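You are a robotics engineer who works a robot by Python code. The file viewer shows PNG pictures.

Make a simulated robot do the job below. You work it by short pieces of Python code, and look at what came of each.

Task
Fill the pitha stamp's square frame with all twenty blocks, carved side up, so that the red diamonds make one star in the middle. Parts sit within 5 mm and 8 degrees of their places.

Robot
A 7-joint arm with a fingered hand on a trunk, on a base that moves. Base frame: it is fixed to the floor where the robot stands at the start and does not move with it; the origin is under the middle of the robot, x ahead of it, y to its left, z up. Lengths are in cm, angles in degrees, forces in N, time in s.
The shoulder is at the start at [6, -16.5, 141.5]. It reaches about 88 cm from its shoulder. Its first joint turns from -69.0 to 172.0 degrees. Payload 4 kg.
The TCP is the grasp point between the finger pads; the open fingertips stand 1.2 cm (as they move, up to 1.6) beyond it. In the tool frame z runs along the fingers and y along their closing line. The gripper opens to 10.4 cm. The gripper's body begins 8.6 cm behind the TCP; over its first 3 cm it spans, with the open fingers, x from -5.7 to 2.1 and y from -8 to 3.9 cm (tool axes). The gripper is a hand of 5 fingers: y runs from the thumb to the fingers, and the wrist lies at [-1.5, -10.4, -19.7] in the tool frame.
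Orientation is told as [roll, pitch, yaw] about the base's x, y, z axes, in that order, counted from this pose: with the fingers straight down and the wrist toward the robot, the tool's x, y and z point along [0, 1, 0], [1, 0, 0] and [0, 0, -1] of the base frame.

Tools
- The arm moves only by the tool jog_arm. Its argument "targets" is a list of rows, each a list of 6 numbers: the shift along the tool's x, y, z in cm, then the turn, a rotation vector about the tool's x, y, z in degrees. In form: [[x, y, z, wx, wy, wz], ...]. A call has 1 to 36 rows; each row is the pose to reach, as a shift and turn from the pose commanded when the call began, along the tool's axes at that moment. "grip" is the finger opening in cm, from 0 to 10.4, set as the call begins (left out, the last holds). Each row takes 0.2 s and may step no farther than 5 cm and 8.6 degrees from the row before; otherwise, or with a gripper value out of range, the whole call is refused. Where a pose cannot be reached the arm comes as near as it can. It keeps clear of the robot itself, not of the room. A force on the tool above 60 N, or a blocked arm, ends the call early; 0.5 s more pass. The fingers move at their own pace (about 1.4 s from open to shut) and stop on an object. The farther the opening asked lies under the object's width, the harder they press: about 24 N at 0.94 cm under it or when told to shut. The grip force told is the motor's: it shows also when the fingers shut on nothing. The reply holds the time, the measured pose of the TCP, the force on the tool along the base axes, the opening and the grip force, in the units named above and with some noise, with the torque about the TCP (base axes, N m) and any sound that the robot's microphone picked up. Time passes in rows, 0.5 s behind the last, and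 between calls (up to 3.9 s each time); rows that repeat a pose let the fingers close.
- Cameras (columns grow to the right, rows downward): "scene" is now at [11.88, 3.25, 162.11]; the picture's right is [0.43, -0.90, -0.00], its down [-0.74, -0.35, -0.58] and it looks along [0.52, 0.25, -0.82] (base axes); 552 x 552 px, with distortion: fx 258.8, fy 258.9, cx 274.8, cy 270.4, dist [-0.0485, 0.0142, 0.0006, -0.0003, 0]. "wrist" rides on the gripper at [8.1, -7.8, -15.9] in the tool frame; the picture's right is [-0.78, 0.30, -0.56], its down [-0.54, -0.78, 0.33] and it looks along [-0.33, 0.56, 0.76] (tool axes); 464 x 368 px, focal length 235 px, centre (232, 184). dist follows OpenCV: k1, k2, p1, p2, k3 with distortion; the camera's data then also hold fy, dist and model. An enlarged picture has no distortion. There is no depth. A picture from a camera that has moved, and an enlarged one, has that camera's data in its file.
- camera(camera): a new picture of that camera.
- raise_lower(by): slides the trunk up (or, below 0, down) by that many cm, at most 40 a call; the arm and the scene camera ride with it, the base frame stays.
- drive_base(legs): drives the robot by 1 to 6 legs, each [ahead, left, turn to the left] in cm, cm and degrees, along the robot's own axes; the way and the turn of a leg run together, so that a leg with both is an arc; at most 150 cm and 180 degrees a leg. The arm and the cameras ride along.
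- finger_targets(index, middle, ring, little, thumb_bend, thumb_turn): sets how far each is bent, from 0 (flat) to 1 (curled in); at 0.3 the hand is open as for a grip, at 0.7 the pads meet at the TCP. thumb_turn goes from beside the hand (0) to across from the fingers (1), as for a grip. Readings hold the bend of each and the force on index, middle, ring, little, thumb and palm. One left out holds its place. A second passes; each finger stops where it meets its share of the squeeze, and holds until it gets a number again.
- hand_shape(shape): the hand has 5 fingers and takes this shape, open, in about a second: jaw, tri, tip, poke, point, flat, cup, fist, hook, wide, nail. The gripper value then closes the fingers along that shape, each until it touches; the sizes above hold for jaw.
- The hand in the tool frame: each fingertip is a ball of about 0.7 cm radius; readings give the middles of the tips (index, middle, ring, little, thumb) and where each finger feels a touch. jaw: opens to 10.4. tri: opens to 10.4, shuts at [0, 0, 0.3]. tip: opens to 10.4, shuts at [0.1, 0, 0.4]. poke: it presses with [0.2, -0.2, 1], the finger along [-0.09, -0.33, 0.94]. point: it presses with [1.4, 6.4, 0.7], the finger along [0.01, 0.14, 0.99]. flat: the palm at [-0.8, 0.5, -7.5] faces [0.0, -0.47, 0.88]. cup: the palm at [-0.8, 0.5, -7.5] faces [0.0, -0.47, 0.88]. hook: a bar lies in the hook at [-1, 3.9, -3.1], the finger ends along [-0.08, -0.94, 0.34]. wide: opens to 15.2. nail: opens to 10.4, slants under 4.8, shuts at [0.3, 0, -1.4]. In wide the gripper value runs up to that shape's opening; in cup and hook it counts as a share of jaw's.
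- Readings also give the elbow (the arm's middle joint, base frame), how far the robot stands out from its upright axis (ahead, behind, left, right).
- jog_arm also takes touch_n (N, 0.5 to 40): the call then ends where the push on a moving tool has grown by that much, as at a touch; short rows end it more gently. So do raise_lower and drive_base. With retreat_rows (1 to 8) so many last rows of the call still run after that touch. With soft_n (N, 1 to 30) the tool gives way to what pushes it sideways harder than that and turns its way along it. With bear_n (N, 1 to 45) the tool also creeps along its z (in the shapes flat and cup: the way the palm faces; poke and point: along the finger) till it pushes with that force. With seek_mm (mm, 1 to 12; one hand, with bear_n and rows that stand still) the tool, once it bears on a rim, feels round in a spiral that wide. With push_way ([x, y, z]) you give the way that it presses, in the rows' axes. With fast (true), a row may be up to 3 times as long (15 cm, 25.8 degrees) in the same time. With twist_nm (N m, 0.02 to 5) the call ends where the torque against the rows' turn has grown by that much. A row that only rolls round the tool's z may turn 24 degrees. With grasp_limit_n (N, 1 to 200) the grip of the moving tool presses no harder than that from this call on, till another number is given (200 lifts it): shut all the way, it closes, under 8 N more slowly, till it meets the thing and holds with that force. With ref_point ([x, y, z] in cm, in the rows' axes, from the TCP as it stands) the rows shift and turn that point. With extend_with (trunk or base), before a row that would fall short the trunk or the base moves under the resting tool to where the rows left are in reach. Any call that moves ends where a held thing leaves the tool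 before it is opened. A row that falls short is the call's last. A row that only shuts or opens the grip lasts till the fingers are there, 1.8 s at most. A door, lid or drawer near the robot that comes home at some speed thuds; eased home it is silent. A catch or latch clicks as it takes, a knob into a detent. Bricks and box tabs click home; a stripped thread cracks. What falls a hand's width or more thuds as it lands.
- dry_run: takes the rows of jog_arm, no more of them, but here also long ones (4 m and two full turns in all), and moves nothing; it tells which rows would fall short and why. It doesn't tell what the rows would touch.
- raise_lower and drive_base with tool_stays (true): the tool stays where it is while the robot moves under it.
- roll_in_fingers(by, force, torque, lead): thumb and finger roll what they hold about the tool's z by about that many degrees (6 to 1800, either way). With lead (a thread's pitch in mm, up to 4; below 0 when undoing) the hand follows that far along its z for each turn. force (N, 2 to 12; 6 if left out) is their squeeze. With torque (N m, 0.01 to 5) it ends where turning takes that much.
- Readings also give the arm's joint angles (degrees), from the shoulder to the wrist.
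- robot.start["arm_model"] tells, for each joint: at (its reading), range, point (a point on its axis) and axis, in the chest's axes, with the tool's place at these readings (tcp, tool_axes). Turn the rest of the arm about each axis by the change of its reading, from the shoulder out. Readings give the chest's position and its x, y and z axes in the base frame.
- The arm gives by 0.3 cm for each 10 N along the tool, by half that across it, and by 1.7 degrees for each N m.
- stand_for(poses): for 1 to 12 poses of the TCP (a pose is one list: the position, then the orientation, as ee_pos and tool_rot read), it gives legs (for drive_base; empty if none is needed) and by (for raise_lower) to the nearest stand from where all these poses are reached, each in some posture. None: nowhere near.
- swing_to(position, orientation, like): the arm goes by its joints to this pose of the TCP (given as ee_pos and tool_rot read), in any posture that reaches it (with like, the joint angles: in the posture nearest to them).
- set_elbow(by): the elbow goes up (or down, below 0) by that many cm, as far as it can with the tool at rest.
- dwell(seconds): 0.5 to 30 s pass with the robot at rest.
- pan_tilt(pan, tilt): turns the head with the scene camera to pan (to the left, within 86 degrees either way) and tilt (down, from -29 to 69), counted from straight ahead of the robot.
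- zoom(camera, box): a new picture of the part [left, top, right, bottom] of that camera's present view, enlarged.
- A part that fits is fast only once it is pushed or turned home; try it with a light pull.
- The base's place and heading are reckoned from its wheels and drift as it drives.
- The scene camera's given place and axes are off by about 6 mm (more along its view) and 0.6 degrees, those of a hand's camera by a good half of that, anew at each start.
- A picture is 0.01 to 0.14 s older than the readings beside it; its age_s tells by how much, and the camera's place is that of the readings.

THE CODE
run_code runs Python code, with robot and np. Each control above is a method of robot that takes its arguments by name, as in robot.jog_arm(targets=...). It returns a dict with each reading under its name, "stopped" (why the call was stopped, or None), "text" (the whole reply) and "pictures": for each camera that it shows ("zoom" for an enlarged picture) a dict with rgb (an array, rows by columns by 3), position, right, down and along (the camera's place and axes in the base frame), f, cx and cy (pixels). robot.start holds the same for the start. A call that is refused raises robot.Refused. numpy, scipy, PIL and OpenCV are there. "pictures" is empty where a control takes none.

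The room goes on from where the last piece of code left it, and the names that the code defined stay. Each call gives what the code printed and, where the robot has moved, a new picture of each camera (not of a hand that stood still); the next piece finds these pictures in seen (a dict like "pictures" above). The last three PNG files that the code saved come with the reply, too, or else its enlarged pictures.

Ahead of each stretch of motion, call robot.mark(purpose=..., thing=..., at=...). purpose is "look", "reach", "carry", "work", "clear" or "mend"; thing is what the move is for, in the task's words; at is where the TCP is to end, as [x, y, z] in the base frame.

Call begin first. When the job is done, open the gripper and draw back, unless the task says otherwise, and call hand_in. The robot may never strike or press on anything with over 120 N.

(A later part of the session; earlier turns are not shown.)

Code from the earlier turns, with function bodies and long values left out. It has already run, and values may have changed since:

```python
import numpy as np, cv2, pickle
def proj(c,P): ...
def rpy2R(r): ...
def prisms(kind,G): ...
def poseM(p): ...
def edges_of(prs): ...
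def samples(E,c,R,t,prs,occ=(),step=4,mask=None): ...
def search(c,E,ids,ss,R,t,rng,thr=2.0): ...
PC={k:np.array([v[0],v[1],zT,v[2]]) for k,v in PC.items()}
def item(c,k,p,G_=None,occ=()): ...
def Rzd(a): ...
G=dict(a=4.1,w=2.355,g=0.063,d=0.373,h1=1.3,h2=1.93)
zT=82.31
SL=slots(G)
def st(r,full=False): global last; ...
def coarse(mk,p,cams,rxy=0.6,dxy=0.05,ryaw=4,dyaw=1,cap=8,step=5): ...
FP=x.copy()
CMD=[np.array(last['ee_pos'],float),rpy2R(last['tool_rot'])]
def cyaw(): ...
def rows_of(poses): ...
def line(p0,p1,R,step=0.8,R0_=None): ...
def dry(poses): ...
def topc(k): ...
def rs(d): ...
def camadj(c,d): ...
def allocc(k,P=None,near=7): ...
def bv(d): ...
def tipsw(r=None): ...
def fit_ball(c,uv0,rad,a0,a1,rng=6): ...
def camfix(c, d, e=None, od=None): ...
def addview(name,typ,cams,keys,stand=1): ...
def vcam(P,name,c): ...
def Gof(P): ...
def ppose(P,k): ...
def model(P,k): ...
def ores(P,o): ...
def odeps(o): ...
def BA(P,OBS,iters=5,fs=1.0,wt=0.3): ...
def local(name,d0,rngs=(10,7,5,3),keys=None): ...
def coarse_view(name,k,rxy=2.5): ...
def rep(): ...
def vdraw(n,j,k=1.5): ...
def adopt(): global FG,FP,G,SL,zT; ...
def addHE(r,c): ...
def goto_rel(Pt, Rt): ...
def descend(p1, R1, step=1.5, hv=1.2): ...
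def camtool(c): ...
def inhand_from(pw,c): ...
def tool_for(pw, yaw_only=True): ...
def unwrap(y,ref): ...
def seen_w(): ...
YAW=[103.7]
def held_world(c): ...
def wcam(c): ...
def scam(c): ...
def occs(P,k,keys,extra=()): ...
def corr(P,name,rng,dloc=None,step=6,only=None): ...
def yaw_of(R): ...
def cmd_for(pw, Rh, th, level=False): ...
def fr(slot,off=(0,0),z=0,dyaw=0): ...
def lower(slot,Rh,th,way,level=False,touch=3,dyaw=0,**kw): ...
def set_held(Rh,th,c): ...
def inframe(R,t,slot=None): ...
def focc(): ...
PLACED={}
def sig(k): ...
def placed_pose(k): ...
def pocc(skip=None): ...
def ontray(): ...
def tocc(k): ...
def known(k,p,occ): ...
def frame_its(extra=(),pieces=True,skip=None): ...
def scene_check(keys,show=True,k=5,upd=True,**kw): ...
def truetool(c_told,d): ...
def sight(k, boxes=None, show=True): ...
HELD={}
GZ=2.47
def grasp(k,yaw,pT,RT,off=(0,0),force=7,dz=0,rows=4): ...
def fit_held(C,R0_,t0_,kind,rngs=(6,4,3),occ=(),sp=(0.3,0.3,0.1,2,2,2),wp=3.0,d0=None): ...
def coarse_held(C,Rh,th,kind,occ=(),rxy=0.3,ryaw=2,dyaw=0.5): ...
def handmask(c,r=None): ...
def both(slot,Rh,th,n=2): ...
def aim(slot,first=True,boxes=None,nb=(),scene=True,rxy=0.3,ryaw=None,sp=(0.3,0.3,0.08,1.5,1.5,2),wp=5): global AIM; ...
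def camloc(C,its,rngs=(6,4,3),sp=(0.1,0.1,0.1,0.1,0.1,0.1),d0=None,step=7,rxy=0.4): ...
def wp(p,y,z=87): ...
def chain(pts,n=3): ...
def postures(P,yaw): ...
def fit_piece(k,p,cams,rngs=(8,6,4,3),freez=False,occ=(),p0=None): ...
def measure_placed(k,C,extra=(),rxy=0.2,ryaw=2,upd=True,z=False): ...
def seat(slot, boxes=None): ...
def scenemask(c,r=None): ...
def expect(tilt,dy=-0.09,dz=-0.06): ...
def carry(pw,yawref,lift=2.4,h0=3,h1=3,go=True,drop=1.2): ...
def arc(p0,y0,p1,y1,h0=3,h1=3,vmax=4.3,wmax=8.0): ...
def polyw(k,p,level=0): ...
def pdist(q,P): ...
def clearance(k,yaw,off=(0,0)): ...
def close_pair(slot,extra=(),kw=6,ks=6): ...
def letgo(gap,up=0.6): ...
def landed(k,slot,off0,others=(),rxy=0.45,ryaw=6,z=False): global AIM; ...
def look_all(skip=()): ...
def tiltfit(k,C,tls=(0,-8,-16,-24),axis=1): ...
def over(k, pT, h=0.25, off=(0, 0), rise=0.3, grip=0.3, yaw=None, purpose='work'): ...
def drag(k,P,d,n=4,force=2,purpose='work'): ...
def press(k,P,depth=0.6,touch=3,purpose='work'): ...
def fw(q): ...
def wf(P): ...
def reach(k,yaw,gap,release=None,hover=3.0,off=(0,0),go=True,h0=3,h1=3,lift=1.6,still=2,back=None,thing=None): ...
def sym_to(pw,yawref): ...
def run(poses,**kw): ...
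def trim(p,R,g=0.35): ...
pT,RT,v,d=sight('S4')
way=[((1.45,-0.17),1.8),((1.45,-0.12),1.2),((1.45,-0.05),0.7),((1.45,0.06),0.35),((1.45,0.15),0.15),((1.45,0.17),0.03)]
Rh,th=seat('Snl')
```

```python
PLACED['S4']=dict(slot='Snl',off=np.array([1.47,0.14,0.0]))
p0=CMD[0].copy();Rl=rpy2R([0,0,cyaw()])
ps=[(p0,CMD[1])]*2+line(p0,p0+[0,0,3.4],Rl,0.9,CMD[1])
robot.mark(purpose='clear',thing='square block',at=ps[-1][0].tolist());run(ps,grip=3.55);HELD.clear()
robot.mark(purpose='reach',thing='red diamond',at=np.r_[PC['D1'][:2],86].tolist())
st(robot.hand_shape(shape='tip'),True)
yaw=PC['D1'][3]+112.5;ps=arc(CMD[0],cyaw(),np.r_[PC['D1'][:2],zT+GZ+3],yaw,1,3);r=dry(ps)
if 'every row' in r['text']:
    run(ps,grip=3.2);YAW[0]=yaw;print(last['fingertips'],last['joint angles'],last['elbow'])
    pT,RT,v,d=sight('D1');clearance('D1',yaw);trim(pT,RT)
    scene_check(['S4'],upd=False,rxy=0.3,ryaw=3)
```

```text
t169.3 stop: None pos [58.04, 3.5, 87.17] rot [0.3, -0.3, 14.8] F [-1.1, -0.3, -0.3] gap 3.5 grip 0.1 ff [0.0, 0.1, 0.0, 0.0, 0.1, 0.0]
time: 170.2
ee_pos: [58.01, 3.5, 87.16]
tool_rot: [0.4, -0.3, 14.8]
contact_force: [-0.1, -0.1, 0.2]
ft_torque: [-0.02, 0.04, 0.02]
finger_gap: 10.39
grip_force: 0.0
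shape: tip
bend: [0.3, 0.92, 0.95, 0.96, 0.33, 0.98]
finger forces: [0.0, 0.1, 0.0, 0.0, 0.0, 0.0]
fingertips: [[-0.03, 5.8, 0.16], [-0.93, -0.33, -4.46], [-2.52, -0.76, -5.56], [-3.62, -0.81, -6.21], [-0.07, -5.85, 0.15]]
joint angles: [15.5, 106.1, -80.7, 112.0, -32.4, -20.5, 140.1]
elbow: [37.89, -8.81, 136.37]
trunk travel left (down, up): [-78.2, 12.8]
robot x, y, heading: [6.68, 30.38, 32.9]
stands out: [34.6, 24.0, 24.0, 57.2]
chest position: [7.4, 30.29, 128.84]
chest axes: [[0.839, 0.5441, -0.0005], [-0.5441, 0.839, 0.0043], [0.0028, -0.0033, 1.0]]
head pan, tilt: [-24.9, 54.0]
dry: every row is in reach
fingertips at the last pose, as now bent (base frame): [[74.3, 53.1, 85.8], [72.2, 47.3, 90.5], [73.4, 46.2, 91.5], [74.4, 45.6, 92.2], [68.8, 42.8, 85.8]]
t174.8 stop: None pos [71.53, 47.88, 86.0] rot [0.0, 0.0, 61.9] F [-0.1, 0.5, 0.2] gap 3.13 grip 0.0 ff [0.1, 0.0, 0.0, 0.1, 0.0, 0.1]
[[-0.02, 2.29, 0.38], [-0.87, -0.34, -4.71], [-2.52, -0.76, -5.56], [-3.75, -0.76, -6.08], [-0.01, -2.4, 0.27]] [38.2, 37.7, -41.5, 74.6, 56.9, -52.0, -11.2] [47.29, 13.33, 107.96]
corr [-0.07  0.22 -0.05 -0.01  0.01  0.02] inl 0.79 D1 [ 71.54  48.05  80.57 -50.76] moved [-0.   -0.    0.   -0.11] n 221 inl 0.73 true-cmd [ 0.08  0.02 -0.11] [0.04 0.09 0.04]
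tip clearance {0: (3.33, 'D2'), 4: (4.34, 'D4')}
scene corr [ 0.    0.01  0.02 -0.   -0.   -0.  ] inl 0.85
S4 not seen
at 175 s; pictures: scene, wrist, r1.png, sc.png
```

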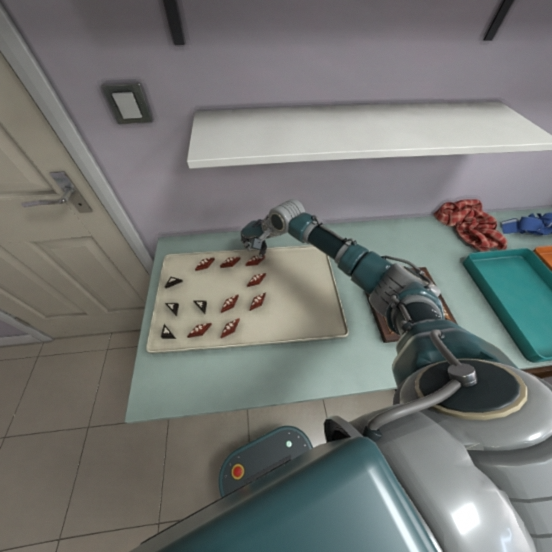

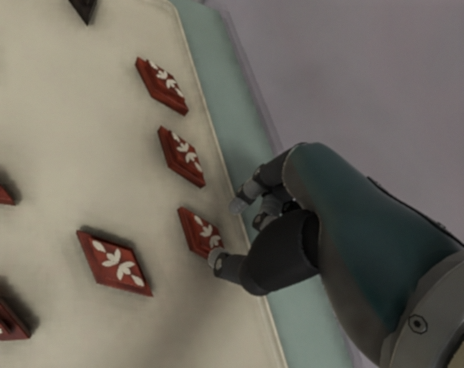

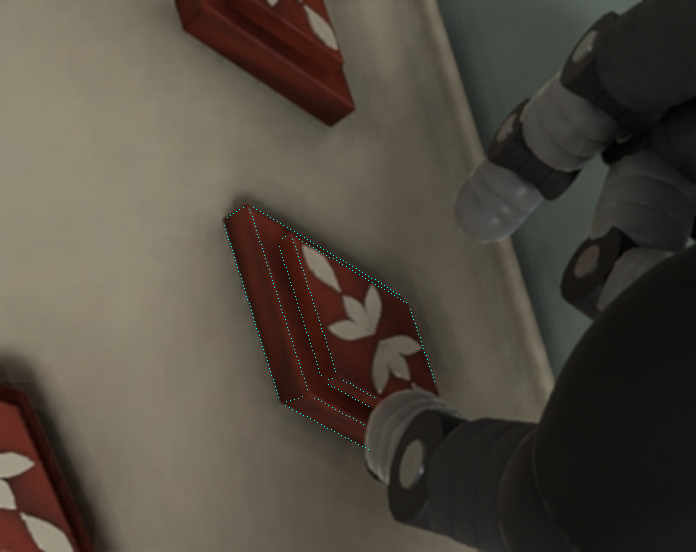

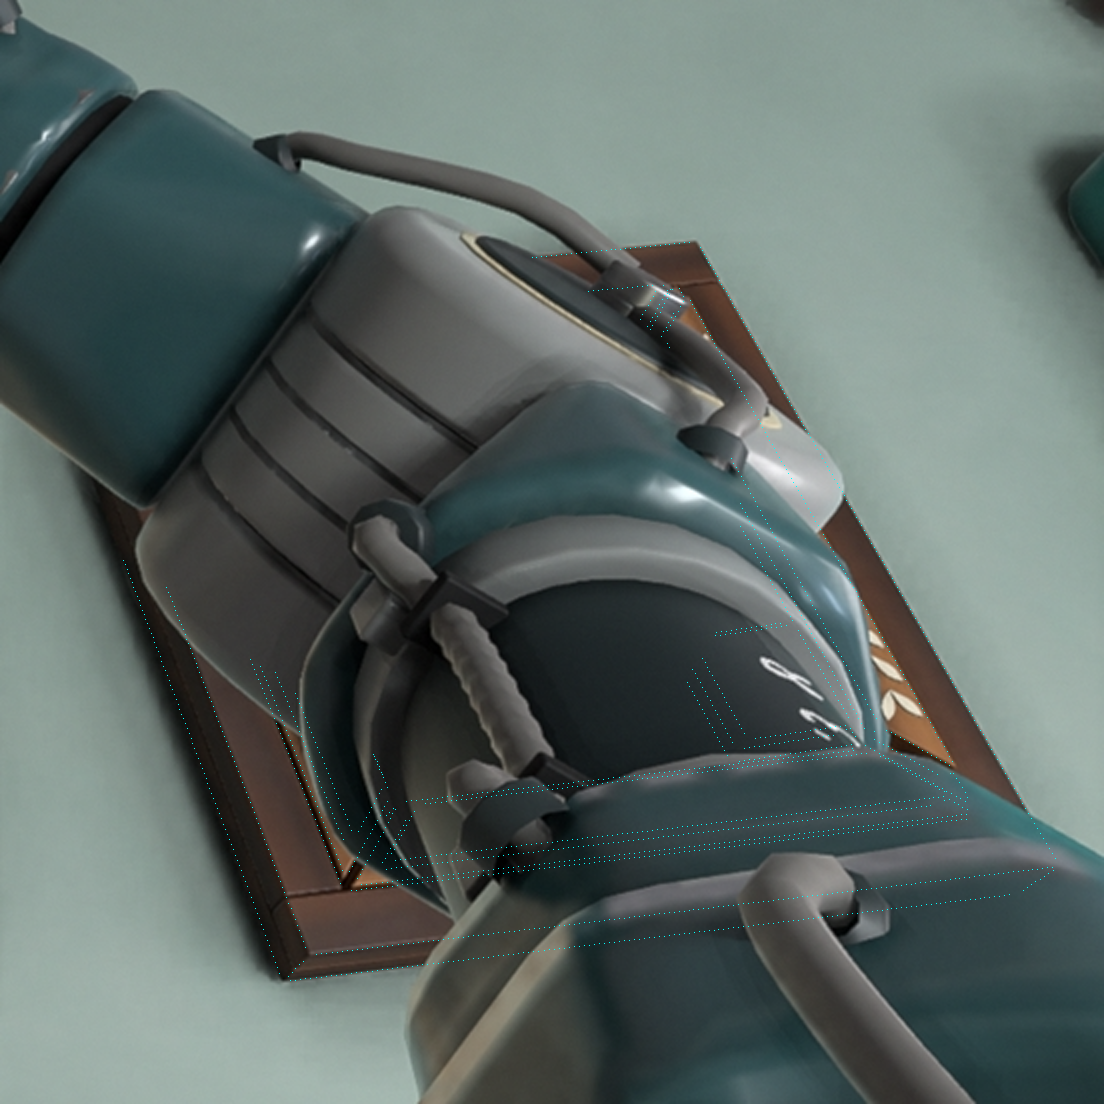

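```python
def duv(j,u,v):
    # u: outward along the diamond's axis side, v: toward its square
    ang=np.radians(45*j if j%2==0 else 45*(j+1));e=np.array([np.cos(ang),np.sin(ang)]);n=np.array([-e[1],e[0]])*(1 if j%2==0 else -1)
    return tuple(u*e+v*n)
print(duv(4,1,0.1),duv(1,1,0.1))
yaw=PC['D1'][3]+112.5
if grasp('D1',yaw,pT,RT,force=6) and 1.3<last['finger_gap']<2.1:
    expect(1.5,dy=-0.05)
    if carry(sym_to(fr('D4',duv(4,-0.1,-0.25),2.3),-30),-30):
        Rh,th=aim('D4',nb=['S2','S4'],sp=(0.3,0.3,0.08,4,4,3))
```

```text
(np.float64(-1.0), np.float64(-0.09999999999999988)) (np.float64(0.10000000000000006), np.float64(1.0))
t175.9 stop: None pos [71.39, 47.91, 82.94] rot [0.0, 0.1, 61.9] F [0.5, 0.4, -0.1] gap 3.13 grip 0.0 ff [0.0, 0.1, 0.1, 0.1, 0.1, 0.0]
t177.8 stop: None pos [71.4, 47.92, 82.98] rot [0.0, 0.0, 61.9] F [0.9, 0.4, 1.3] gap 1.98 grip 6.0 ff [5.0, 0.0, 0.0, 0.0, 5.0, 0.0]
tips [-0.01, 1.68, 0.36] [-0.83, -0.26, -5.59] [0.03, -1.57, 0.11] touch [[-0.06, 1.06, 0.44], None, None, None, [-0.05, -1.02, 0.32]]
26 rows every row is in reach [59.82 -2.63 85.94] [ -0.    -1.5  -29.87]
t184.2 stop: None pos [59.83, -2.81, 85.81] rot [0.0, -1.6, -29.7] F [0.5, 0.2, 0.7] gap 1.97 grip 6.2 ff [4.9, 0.0, 0.1, 0.1, 4.9, 0.0]
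q [-47.0, 41.4, 36.1, 110.4, 18.9, -61.5, 63.1] elbow [19.59, -8.89, 110.57] touch [[-0.03, 1.09, 0.36], None, None, None, [0.08, -0.95, 0.31]]
corr [-0. -0.  0. -0.  0. -0.] inl 0.63 0.80 true-cmd [-0.01 -0.12 -0.13] [-0.18  0.02  0.04]
held D1 off 0.009 0.140 z 2.165 yaw -1.13 tilt -1.1 -0.4 score 6.1 n 622 inl 0.88 shift in hand [-0.02 -0.04  0.  ] dyaw -1.2
S2 Snr off 0.004 -0.020 z 0.000 yaw 3.46 score 7.4 n 161 inl 0.85
S4 Snl off 1.478 0.084 z 0.000 yaw 0.72 score 7.1 n 349 inl 0.84
at 184 s; pictures: scene, wrist, r1.png
```

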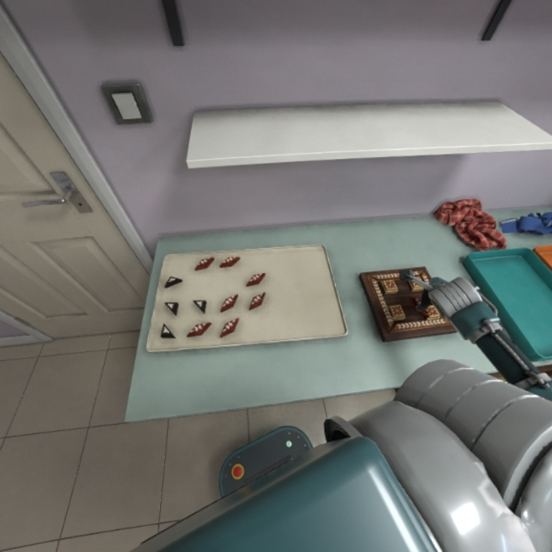

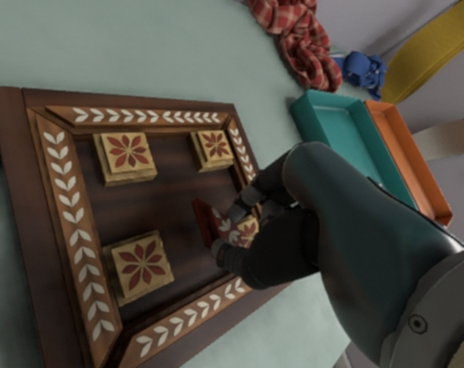

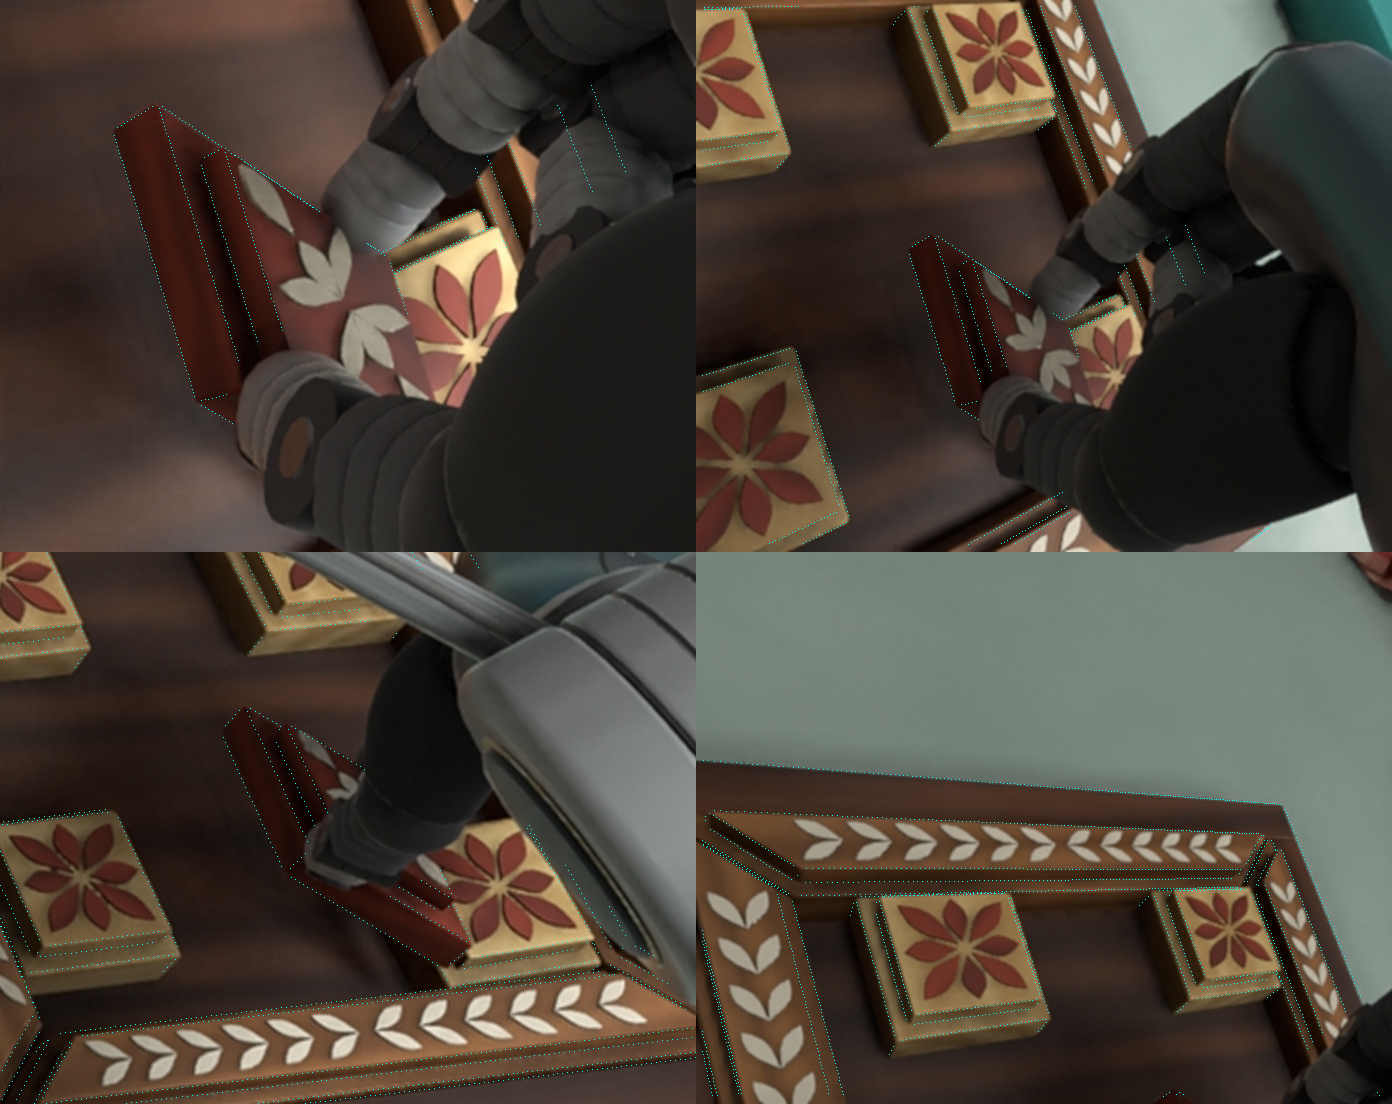

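```python
def fit(x0,build,rngs=(8,6,4,3,2.5),prior=None,step=4,verbose=False):
    x=np.array(x0,float)
    for rng in rngs:
        M=[]
        for it in build(x):
            c,prs,R,t,occ=it[:5];E=it[5] if len(it)>5 else edges_of(prs)
            ids,ss=samples(E,c,R,t,prs,occ,step)
            if len(ids)==0: M.append(None);continue
            tg,nr,w=search(c,E,ids,ss,R,t,rng);k=w>0
            M.append((ids[k],ss[k],tg[k],nr[k],np.sqrt(w[k])))
        def res(x):
            r=[np.zeros(1)]
            for it,m in zip(build(x),M):
                if m is None or len(m[0])==0: continue
                c,prs,R,t,occ=it[:5];E=it[5] if len(it)>5 else edges_of(prs)
                ids,ss,tg,nr,w=m
                uv=proj(c,(E[ids,0]*(1-ss[:,None])+E[ids,1]*ss[:,None])@R.T+t)
                r.append(((uv-tg)*nr).sum(1)*w)
            return np.concatenate(r)
        n=len(x);r0=res(x);J=np.array([(res(x+1e-3*e)-r0)/1e-3 for e in np.eye(n)]).T
        if prior is not None: p0=prior(x);Jp=np.array([(prior(x+1e-3*e)-p0)/1e-3 for e in np.eye(n)]).T
        else: p0=np.zeros(1);Jp=np.zeros((1,n))
        dx=np.zeros(n)
        for j in range(12):
            fs=max(0.6,rng/5)*(2 if j<4 else 1);r=r0+J@dx;w=1/np.sqrt(1+(r/fs)**2) if rng>4 else 1/(1+(r/fs)**2)
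            dx=-np.linalg.solve(J.T@(J*w[:,None])+Jp.T@Jp+1e-6*np.eye(n),J.T@(w*r0)+Jp.T@p0)
        x=x+dx;r=r0+J@dx
    return x,dict(n=len(r),med=float(np.median(np.abs(r))),inl=float((np.abs(r)<1).mean()))
_hm2=handmask
def handmask(c,r=None):
    _hm2(c,r);r=r or last
    if r['shape']=='tip':
        k=c['f']/235.4;m=c['_mask'].astype(np.uint8)
        for p,rad in(((272,205),13),((264,220),11),((280,190),12)):
            cv2.circle(m,tuple(int(v) for v in (np.array(p,float)-[232,184])*k+[c['cx'],c['cy']]),int(rad*k),1,-1)
        c['_mask']=m>0
    return c
PLACED['S2']['off']=np.array([-0.06,-0.03,2.3])
Rh,th=aim('D4',first=False,nb=['S2','S4','S3','S1','B1','B2','B3','B4'],sp=(0.3,0.3,0.08,4,4,3))
```

```text
corr [-0.04  0.01  0.08  0.   -0.01 -0.02] inl 0.72 0.78 true-cmd [-0.06 -0.12 -0.05] [-0.17  0.01  0.02]
held D1 off -0.024 0.156 z 2.234 yaw -1.02 tilt -1.4 -0.4 score 6.1 n 480 inl 0.84 shift in hand [0.   0.01 0.01] dyaw 0.1
S2 Snr off -0.033 -0.048 z 0.000 yaw 3.40 score 7.6 n 88 inl 0.76
S4 Snl off 1.439 0.078 z 0.000 yaw 0.69 score 6.9 n 331 inl 0.87
S3 Sfl off 0.111 -1.276 z 0.000 yaw 0.08 score 7.5 n 390 inl 0.75
S1 Sfr off 0.079 -0.115 z 0.000 yaw -0.17 score 7.4 n 282 inl 0.76
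B1 Bn off -0.083 -0.037 z 0.000 yaw -0.44 score 7.5 n 473 inl 0.44
B2 Bf off 0.028 0.007 z 0.000 yaw -0.08 score 7.6 n 365 inl 0.89
B3 Br off 0.032 -0.045 z 0.000 yaw 0.25 score 7.8 n 335 inl 0.86
B4 Bl off 0.065 0.030 z 0.000 yaw -0.08 score 6.9 n 606 inl 0.72
at 184 s; pictures: r1.png
```

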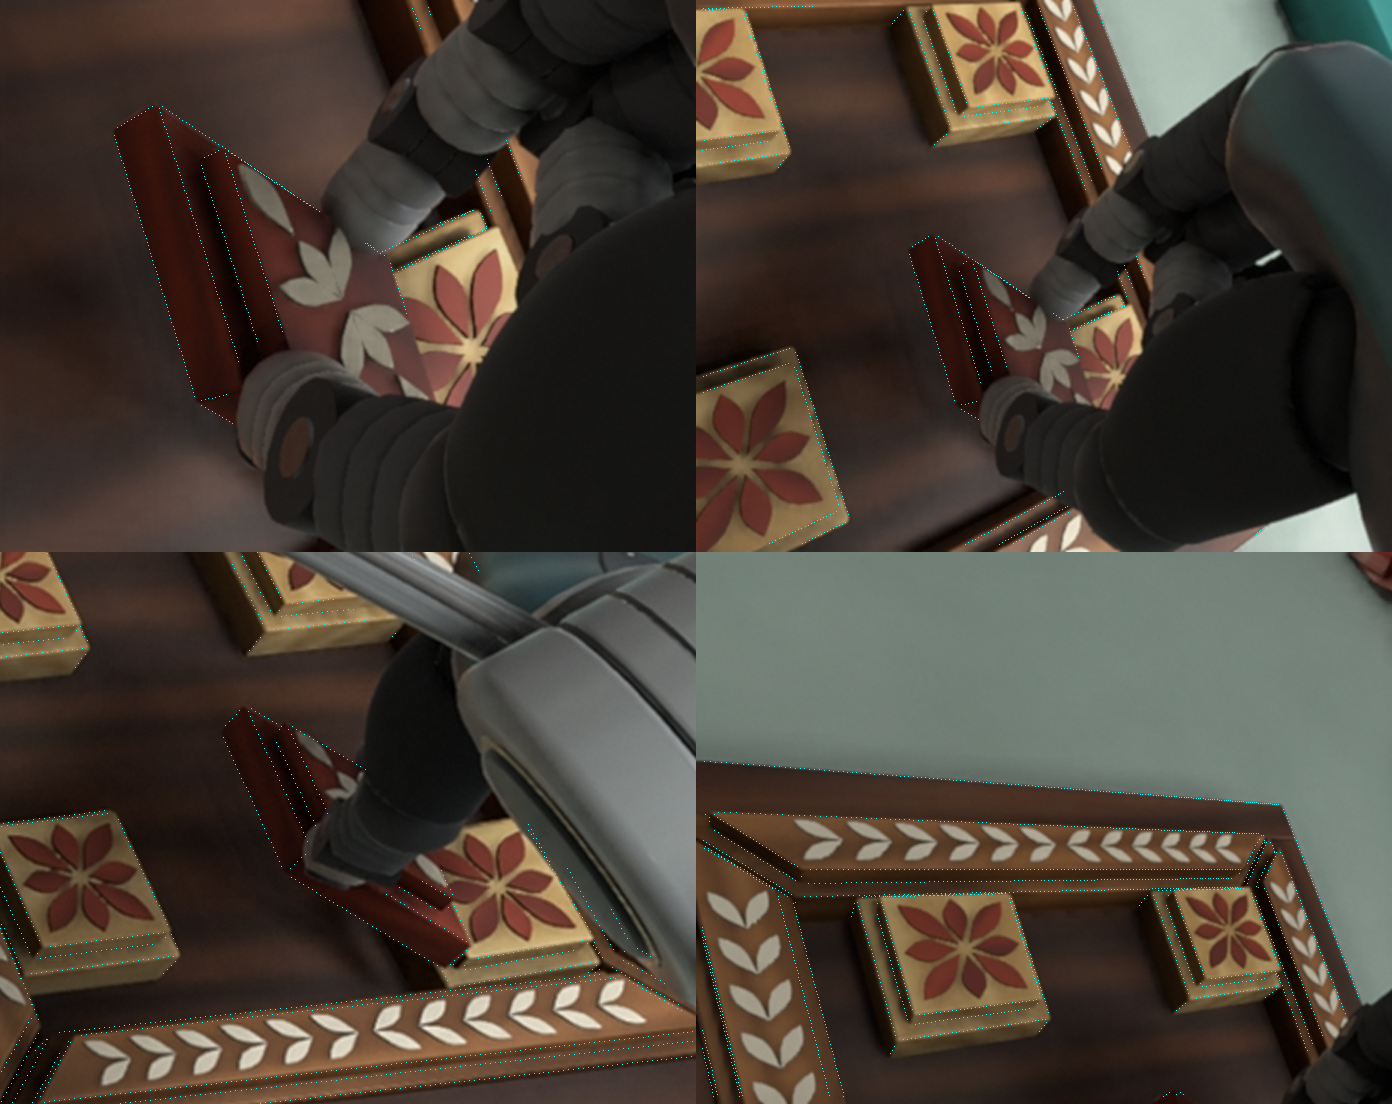

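```python
PLACED['B1']['off']=np.array([-0.05,-0.04,0.0]);PLACED['B3']['off']=np.array([0.06,-0.045,0.0]);PLACED['B4']['off']=np.array([0.09,0.03,0.0]);PLACED['B2']['off']=np.array([0.04,0.03,0.0])
_mp=measure_placed
def measure_placed(k,C,extra=(),rxy=0.2,ryaw=2,upd=True,z=False):
    oc=pocc(k)+focc()+list(extra);p=placed_pose(k)
    C=[c for c in C if len(samples(edges_of(prisms(k[0],G)),c,*poseM(p),prisms(k[0],G),oc,4)[0])>25]
    if not C: print(k,'not seen');return
    q,s=coarse(lambda c,p:item(c,k,p,occ=oc),p,C,rxy=rxy,dxy=0.025,ryaw=ryaw,dyaw=0.25 if k[0]=='B' else 1,step=4)
    x,i=fit_piece(k,q,C,rngs=(3,2.5),occ=oc,freez=z,p0=p);sl=PLACED[k]['slot'];good=i['inl']>0.66 and i['n']>60
    print(k,sl,inframe(*poseM(x),sl)[:-13],'score %.1f n %d inl %.2f'%(s,i['n'],i['inl']),'' if good else 'POOR')
    o=Rzd(FP[3]).T@(x[:3]-FP[:3]);off=np.r_[o[:2]-SL[sl][:2],x[3]-FP[3]-SL[sl][2]]
    if upd and good: PLACED[k]['off']=off
    return off
j=4
way=[(duv(j,u,v),z) for u,v,z in [(-0.02,-0.25,1.8),(-0.02,-0.25,1.2),(0,-0.22,0.6),(0.02,-0.15,0.2),(0.05,0.0,0.12),(0.09,0.15,0.1),(0.12,0.27,0.08),(0.12,0.3,0.03)]]
lower('D4',Rh,th,way,touch=3);print(last['joint angles'],last.get('touch'))
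Rh,th=aim('D4',first=False,nb=['S2'],rxy=0.15,ryaw=3,sp=(0.2,0.2,0.05,3,3,3))
```

```text
t186.2 stop: None pos [59.74, -3.13, 83.87] rot [-0.1, -1.5, -28.9] F [-0.3, 1.9, 0.0] gap 1.94 grip 6.1 ff [4.6, 0.0, 0.1, 0.1, 5.3, 0.0]
[-45.9, 40.6, 33.9, 107.1, 17.8, -57.7, 62.1] [[0.08, 1.04, 0.36], None, None, None, [0.04, -1.03, 0.25]]
corr [-0.03  0.06  0.11  0.02 -0.    0.01] inl 0.75 0.81 true-cmd [-0.05 -0.06  0.06] [-0.11 -0.05  0.08]
held D1 off -0.050 -0.132 z 0.154 yaw 0.41 tilt -2.0 -2.8 score 4.8 n 449 inl 0.83 shift in hand [ 0.1  -0.04 -0.01] dyaw 0.3
S2 Snr off 0.018 -0.163 z 0.000 yaw 1.45 score 6.7 n 91 inl 0.85
at 186 s; pictures: scene, wrist, r1.png
```

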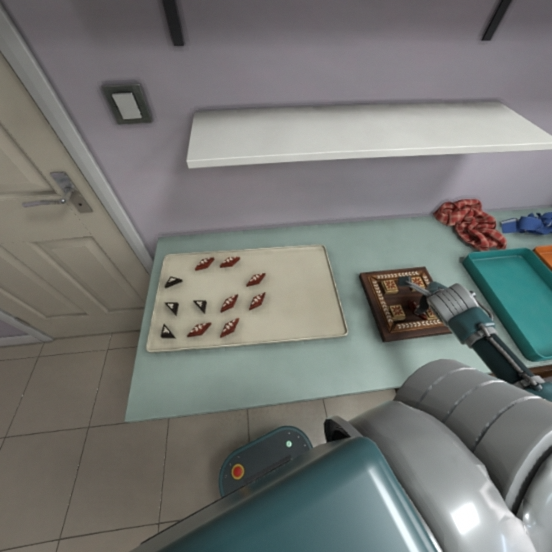

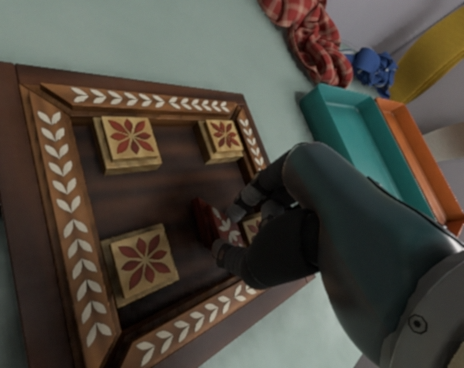

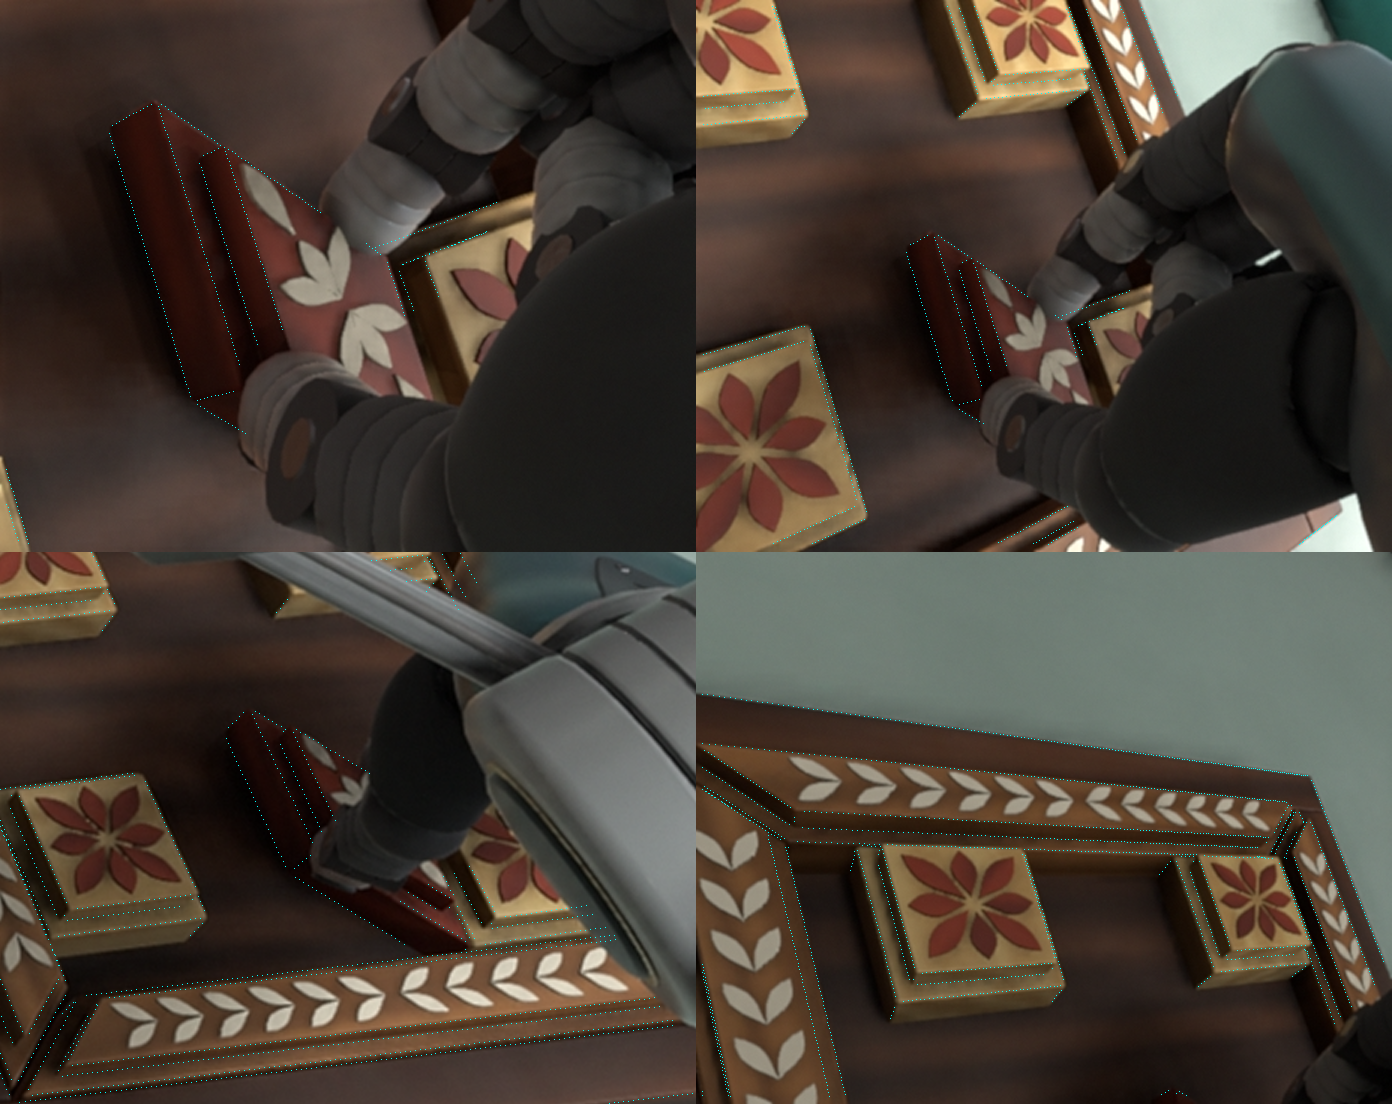

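```python
PLACED['D1']=dict(slot='D4',off=np.array([-0.08,-0.15,0.4]));PLACED['S2']['off']=np.array([-0.04,-0.12,0.8])
yaw=PC['D4'][3]+112.5
reach('D4',yaw,3.2,release=2.8)
pT,RT,v,d=sight('D4');clearance('D4',yaw);trim(pT,RT)
scene_check(['D1','S2'],upd=True,rxy=0.3,ryaw=3)
```

```text
23 rows every row is in reach [63.96 46.25 86.04] 69.13060797024615
t188.1 stop: None pos [59.75, -3.07, 85.36] rot [0.2, -0.2, -28.7] F [0.5, 0.4, -0.4] gap 3.03 grip 0.0 ff [0.0, 0.0, 0.0, 0.0, 0.0, 0.0]
t193.0 stop: None pos [63.99, 46.06, 86.07] rot [0.1, 0.2, 69.1] F [0.6, 0.0, -0.1] gap 3.23 grip 0.0 ff [0.0, 0.1, 0.0, 0.1, 0.0, 0.0]
q [27.3, 42.4, -37.0, 91.5, 55.2, -54.9, -10.6] elbow [44.12, 8.81, 106.68]
corr [ 0.07  0.04 -0.07 -0.02 -0.01  0.04] inl 0.74 D4 [ 63.96  46.24  80.57 -43.43] moved [-0.   -0.01  0.   -0.06] n 203 inl 0.68 true-cmd [ 0.   -0.02 -0.01] [0.16 0.1  0.03]
tip clearance {0: (7.37, 'D6'), 4: (3.77, 'D5')}
scene corr [ 0.02  0.01 -0.    0.   -0.   -0.  ] inl 0.77
D1 not seen
S2 not seen
at 193 s; pictures: scene, wrist, r1.png, sc.png
```

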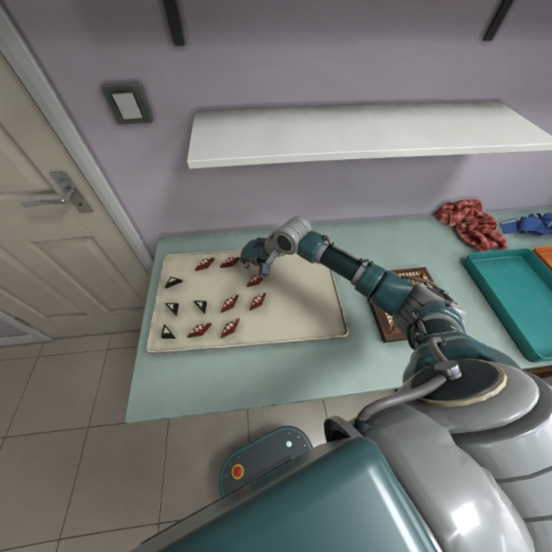

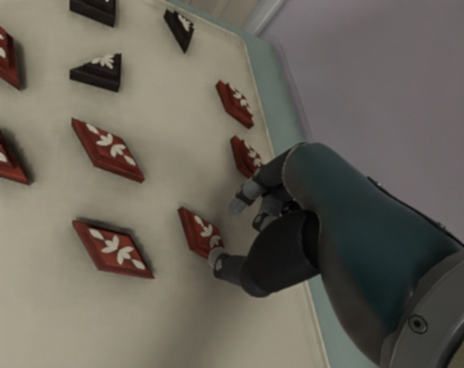

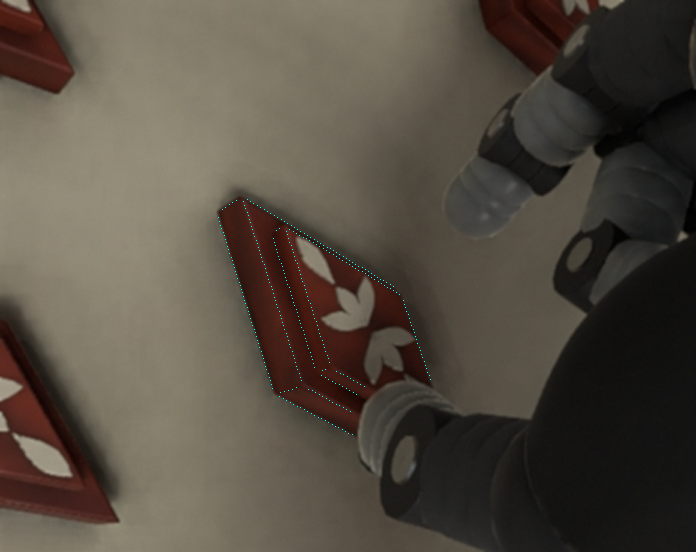

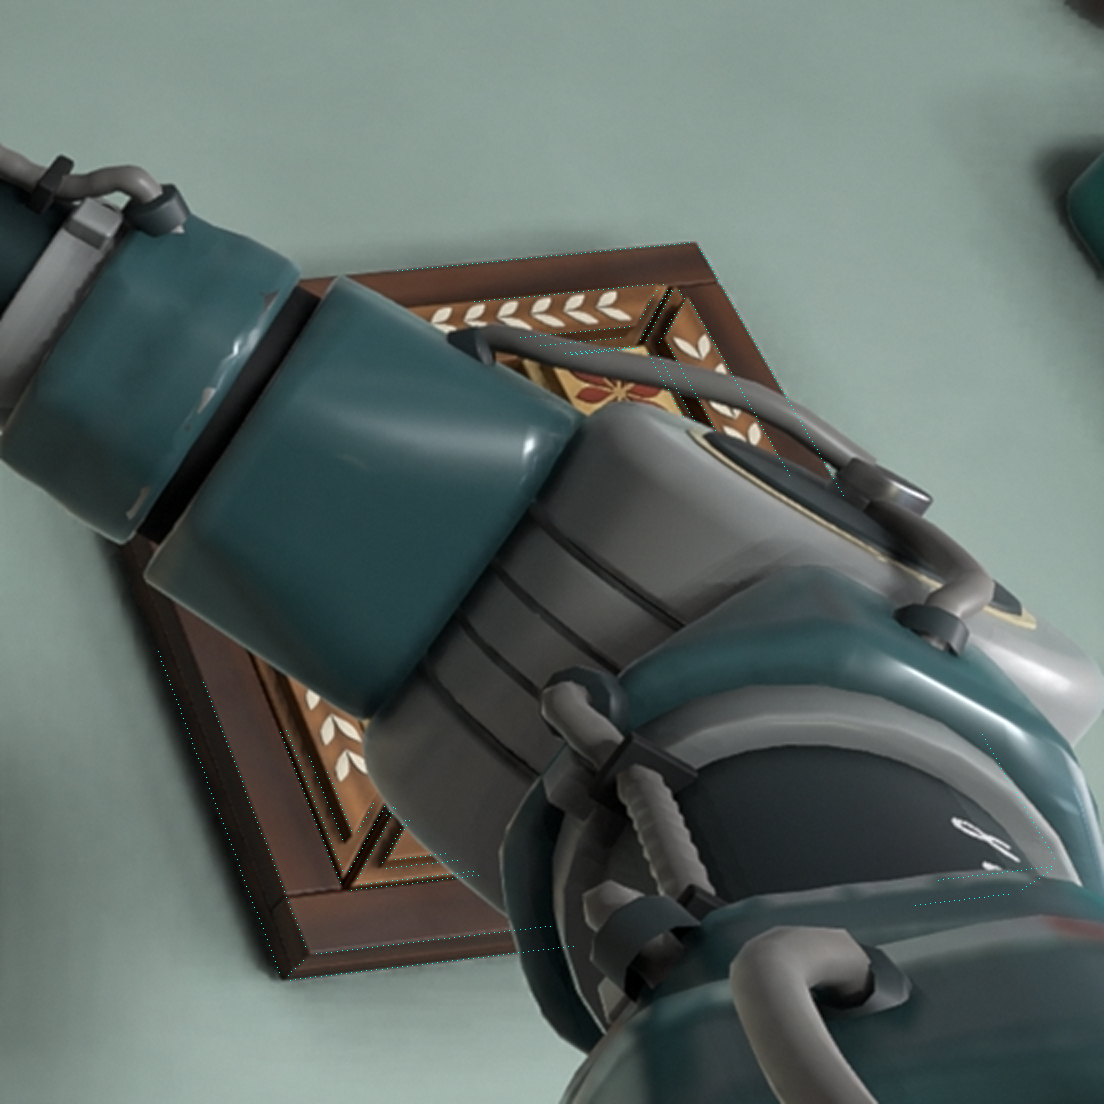

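```python
yaw=PC['D4'][3]+112.5
if grasp('D4',yaw,pT,RT,force=7) and 1.3<last['finger_gap']<2.2:
    expect(1.5,dy=-0.06)
    if carry(sym_to(fr('D2',duv(2,-0.08,-1.7),2.3),60),60):
        Rh,th=aim('D2',nb=['D1','S2','S4'],sp=(0.3,0.3,0.08,4,4,3))
```

```text
t194.2 stop: None pos [63.96, 46.13, 83.07] rot [0.1, 0.2, 69.1] F [0.6, 0.4, 0.1] gap 3.23 grip 0.0 ff [0.0, 0.0, 0.1, 0.0, 0.0, 0.0]
t196.2 stop: None pos [63.96, 46.12, 83.09] rot [0.1, 0.2, 69.1] F [-0.1, 0.0, 0.8] gap 1.77 grip 6.8 ff [7.3, 0.0, 0.0, 0.0, 6.5, 0.1]
tips [0.01, 1.34, 0.46] [-0.8, -0.35, -5.65] [-0.03, -1.73, 0.33] touch [[0.13, 0.84, 0.58], None, None, None, [-0.06, -1.28, 0.3]]
23 rows every row is in reach [62.29  3.12 85.94] [ 0.   -1.5  60.13]
t202.1 stop: None pos [62.21, 2.93, 85.95] rot [0.1, -1.4, 60.2] F [-0.1, 0.9, 0.5] gap 1.8 grip 7.6 ff [6.8, 0.0, 0.0, 0.0, 6.7, 0.0]
q [72.4, 99.4, -120.6, 85.7, 163.6, -29.3, -100.2] elbow [36.15, -10.48, 128.81] touch [[-0.02, 0.91, 0.4], None, None, None, [-0.01, -1.27, 0.31]]
corr [-0.01  0.17 -0.05  0.04 -0.01 -0.01] inl 0.81 0.79 true-cmd [-0.07  0.04 -0.01] [ 0.02 -0.01  0.01]
held D4 off 1.649 0.018 z 2.280 yaw 1.47 tilt -0.1 -0.1 score 6.0 n 513 inl 0.77 shift in hand [0.03 0.03 0.02] dyaw 1.5
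D1 D4 off -0.078 -0.163 z 0.000 yaw 0.18 score 6.7 n 321 inl 0.72 
S2 Snr off -0.046 -0.084 z 0.000 yaw 0.23 score 8.0 n 86 inl 0.87 
S4 Snl off 1.423 0.074 z 0.000 yaw 0.79 score 7.5 n 657 inl 0.94
at 202 s; pictures: scene, wrist, r1.png
```

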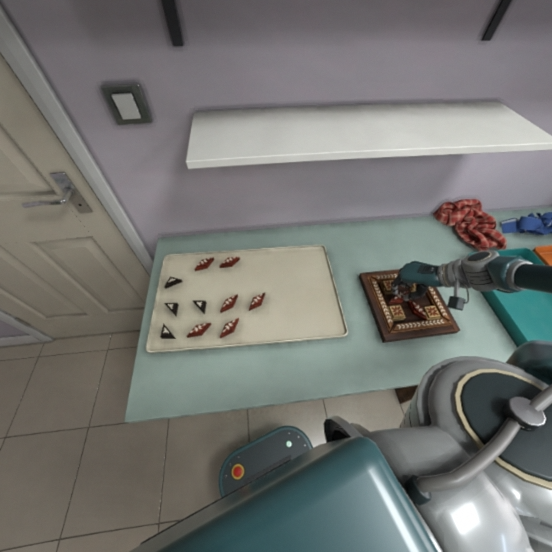

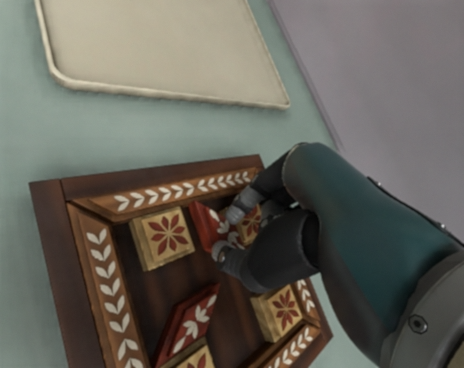

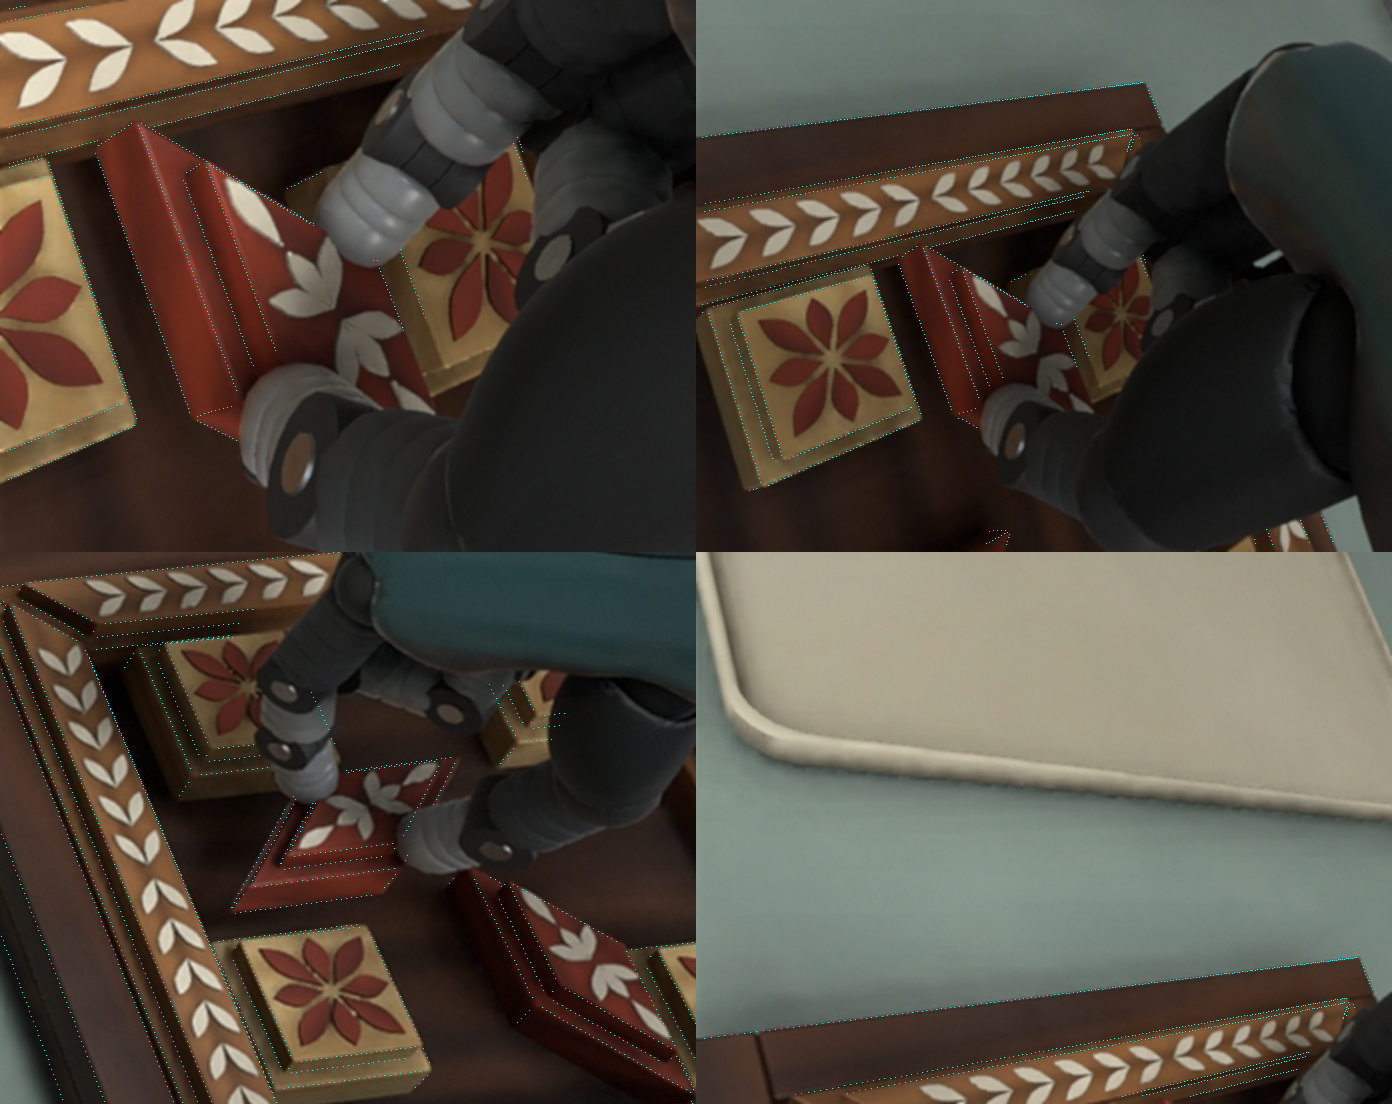

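```python
j=2
way=[(duv(j,u,v),z) for u,v,z in [(-0.05,-1.68,1.8),(-0.06,-1.68,1.2),(-0.06,-1.66,0.6),(-0.05,-1.58,0.2),(-0.04,-1.3,0.13),(-0.02,-0.9,0.12),(0.0,-0.5,0.12),(0.03,-0.15,0.12),(0.07,0.1,0.1),(0.1,0.25,0.08),(0.11,0.32,0.04)]]
print(robot.dry_run(targets=rows_of([cmd_for(fr('D2',o,z),Rh,th) for o,z in way]))['text'].split('\n')[0])
lower('D2',Rh,th,way,touch=3);print(last['joint angles'],last.get('touch'))
PLACED['S4']['off']=np.array([-0.1,0.1,0.0])
Rh,th=aim('D2',first=False,rxy=0.15,ryaw=3,sp=(0.2,0.2,0.05,3,3,3))
measure_placed('S4',AIM['CC']+AIM['Cs'],[(prisms('D',G),Rh,th)],rxy=0.4,ryaw=3)
```

```text
every row is in reach
t204.8 stop: None pos [60.34, 2.64, 83.71] rot [-0.3, -1.7, 58.6] F [1.4, 1.0, 0.2] gap 1.76 grip 6.6 ff [7.3, 0.0, 0.0, 0.0, 6.3, 0.0]
[90.2, 101.7, -139.1, 86.5, 162.5, -26.7, -102.1] [[0.02, 0.88, 0.39], None, None, None, [-0.05, -1.22, 0.36]]
corr [-0.06  0.11  0.09  0.01 -0.08 -0.11] inl 0.79 0.80 true-cmd [ 0.04  0.08 -0.03] [-0.25 -0.26  0.01]
held D4 off -0.117 0.087 z 0.027 yaw 0.54 tilt -1.5 -0.2 score 6.6 n 344 inl 0.62 shift in hand [-0.08  0.03 -0.01] dyaw 0.5
S4 Snl off -0.114 0.093 z 0.000 yaw -0.03 score 7.2 n 851 inl 0.93
at 205 s; pictures: scene, wrist, r1.png
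```

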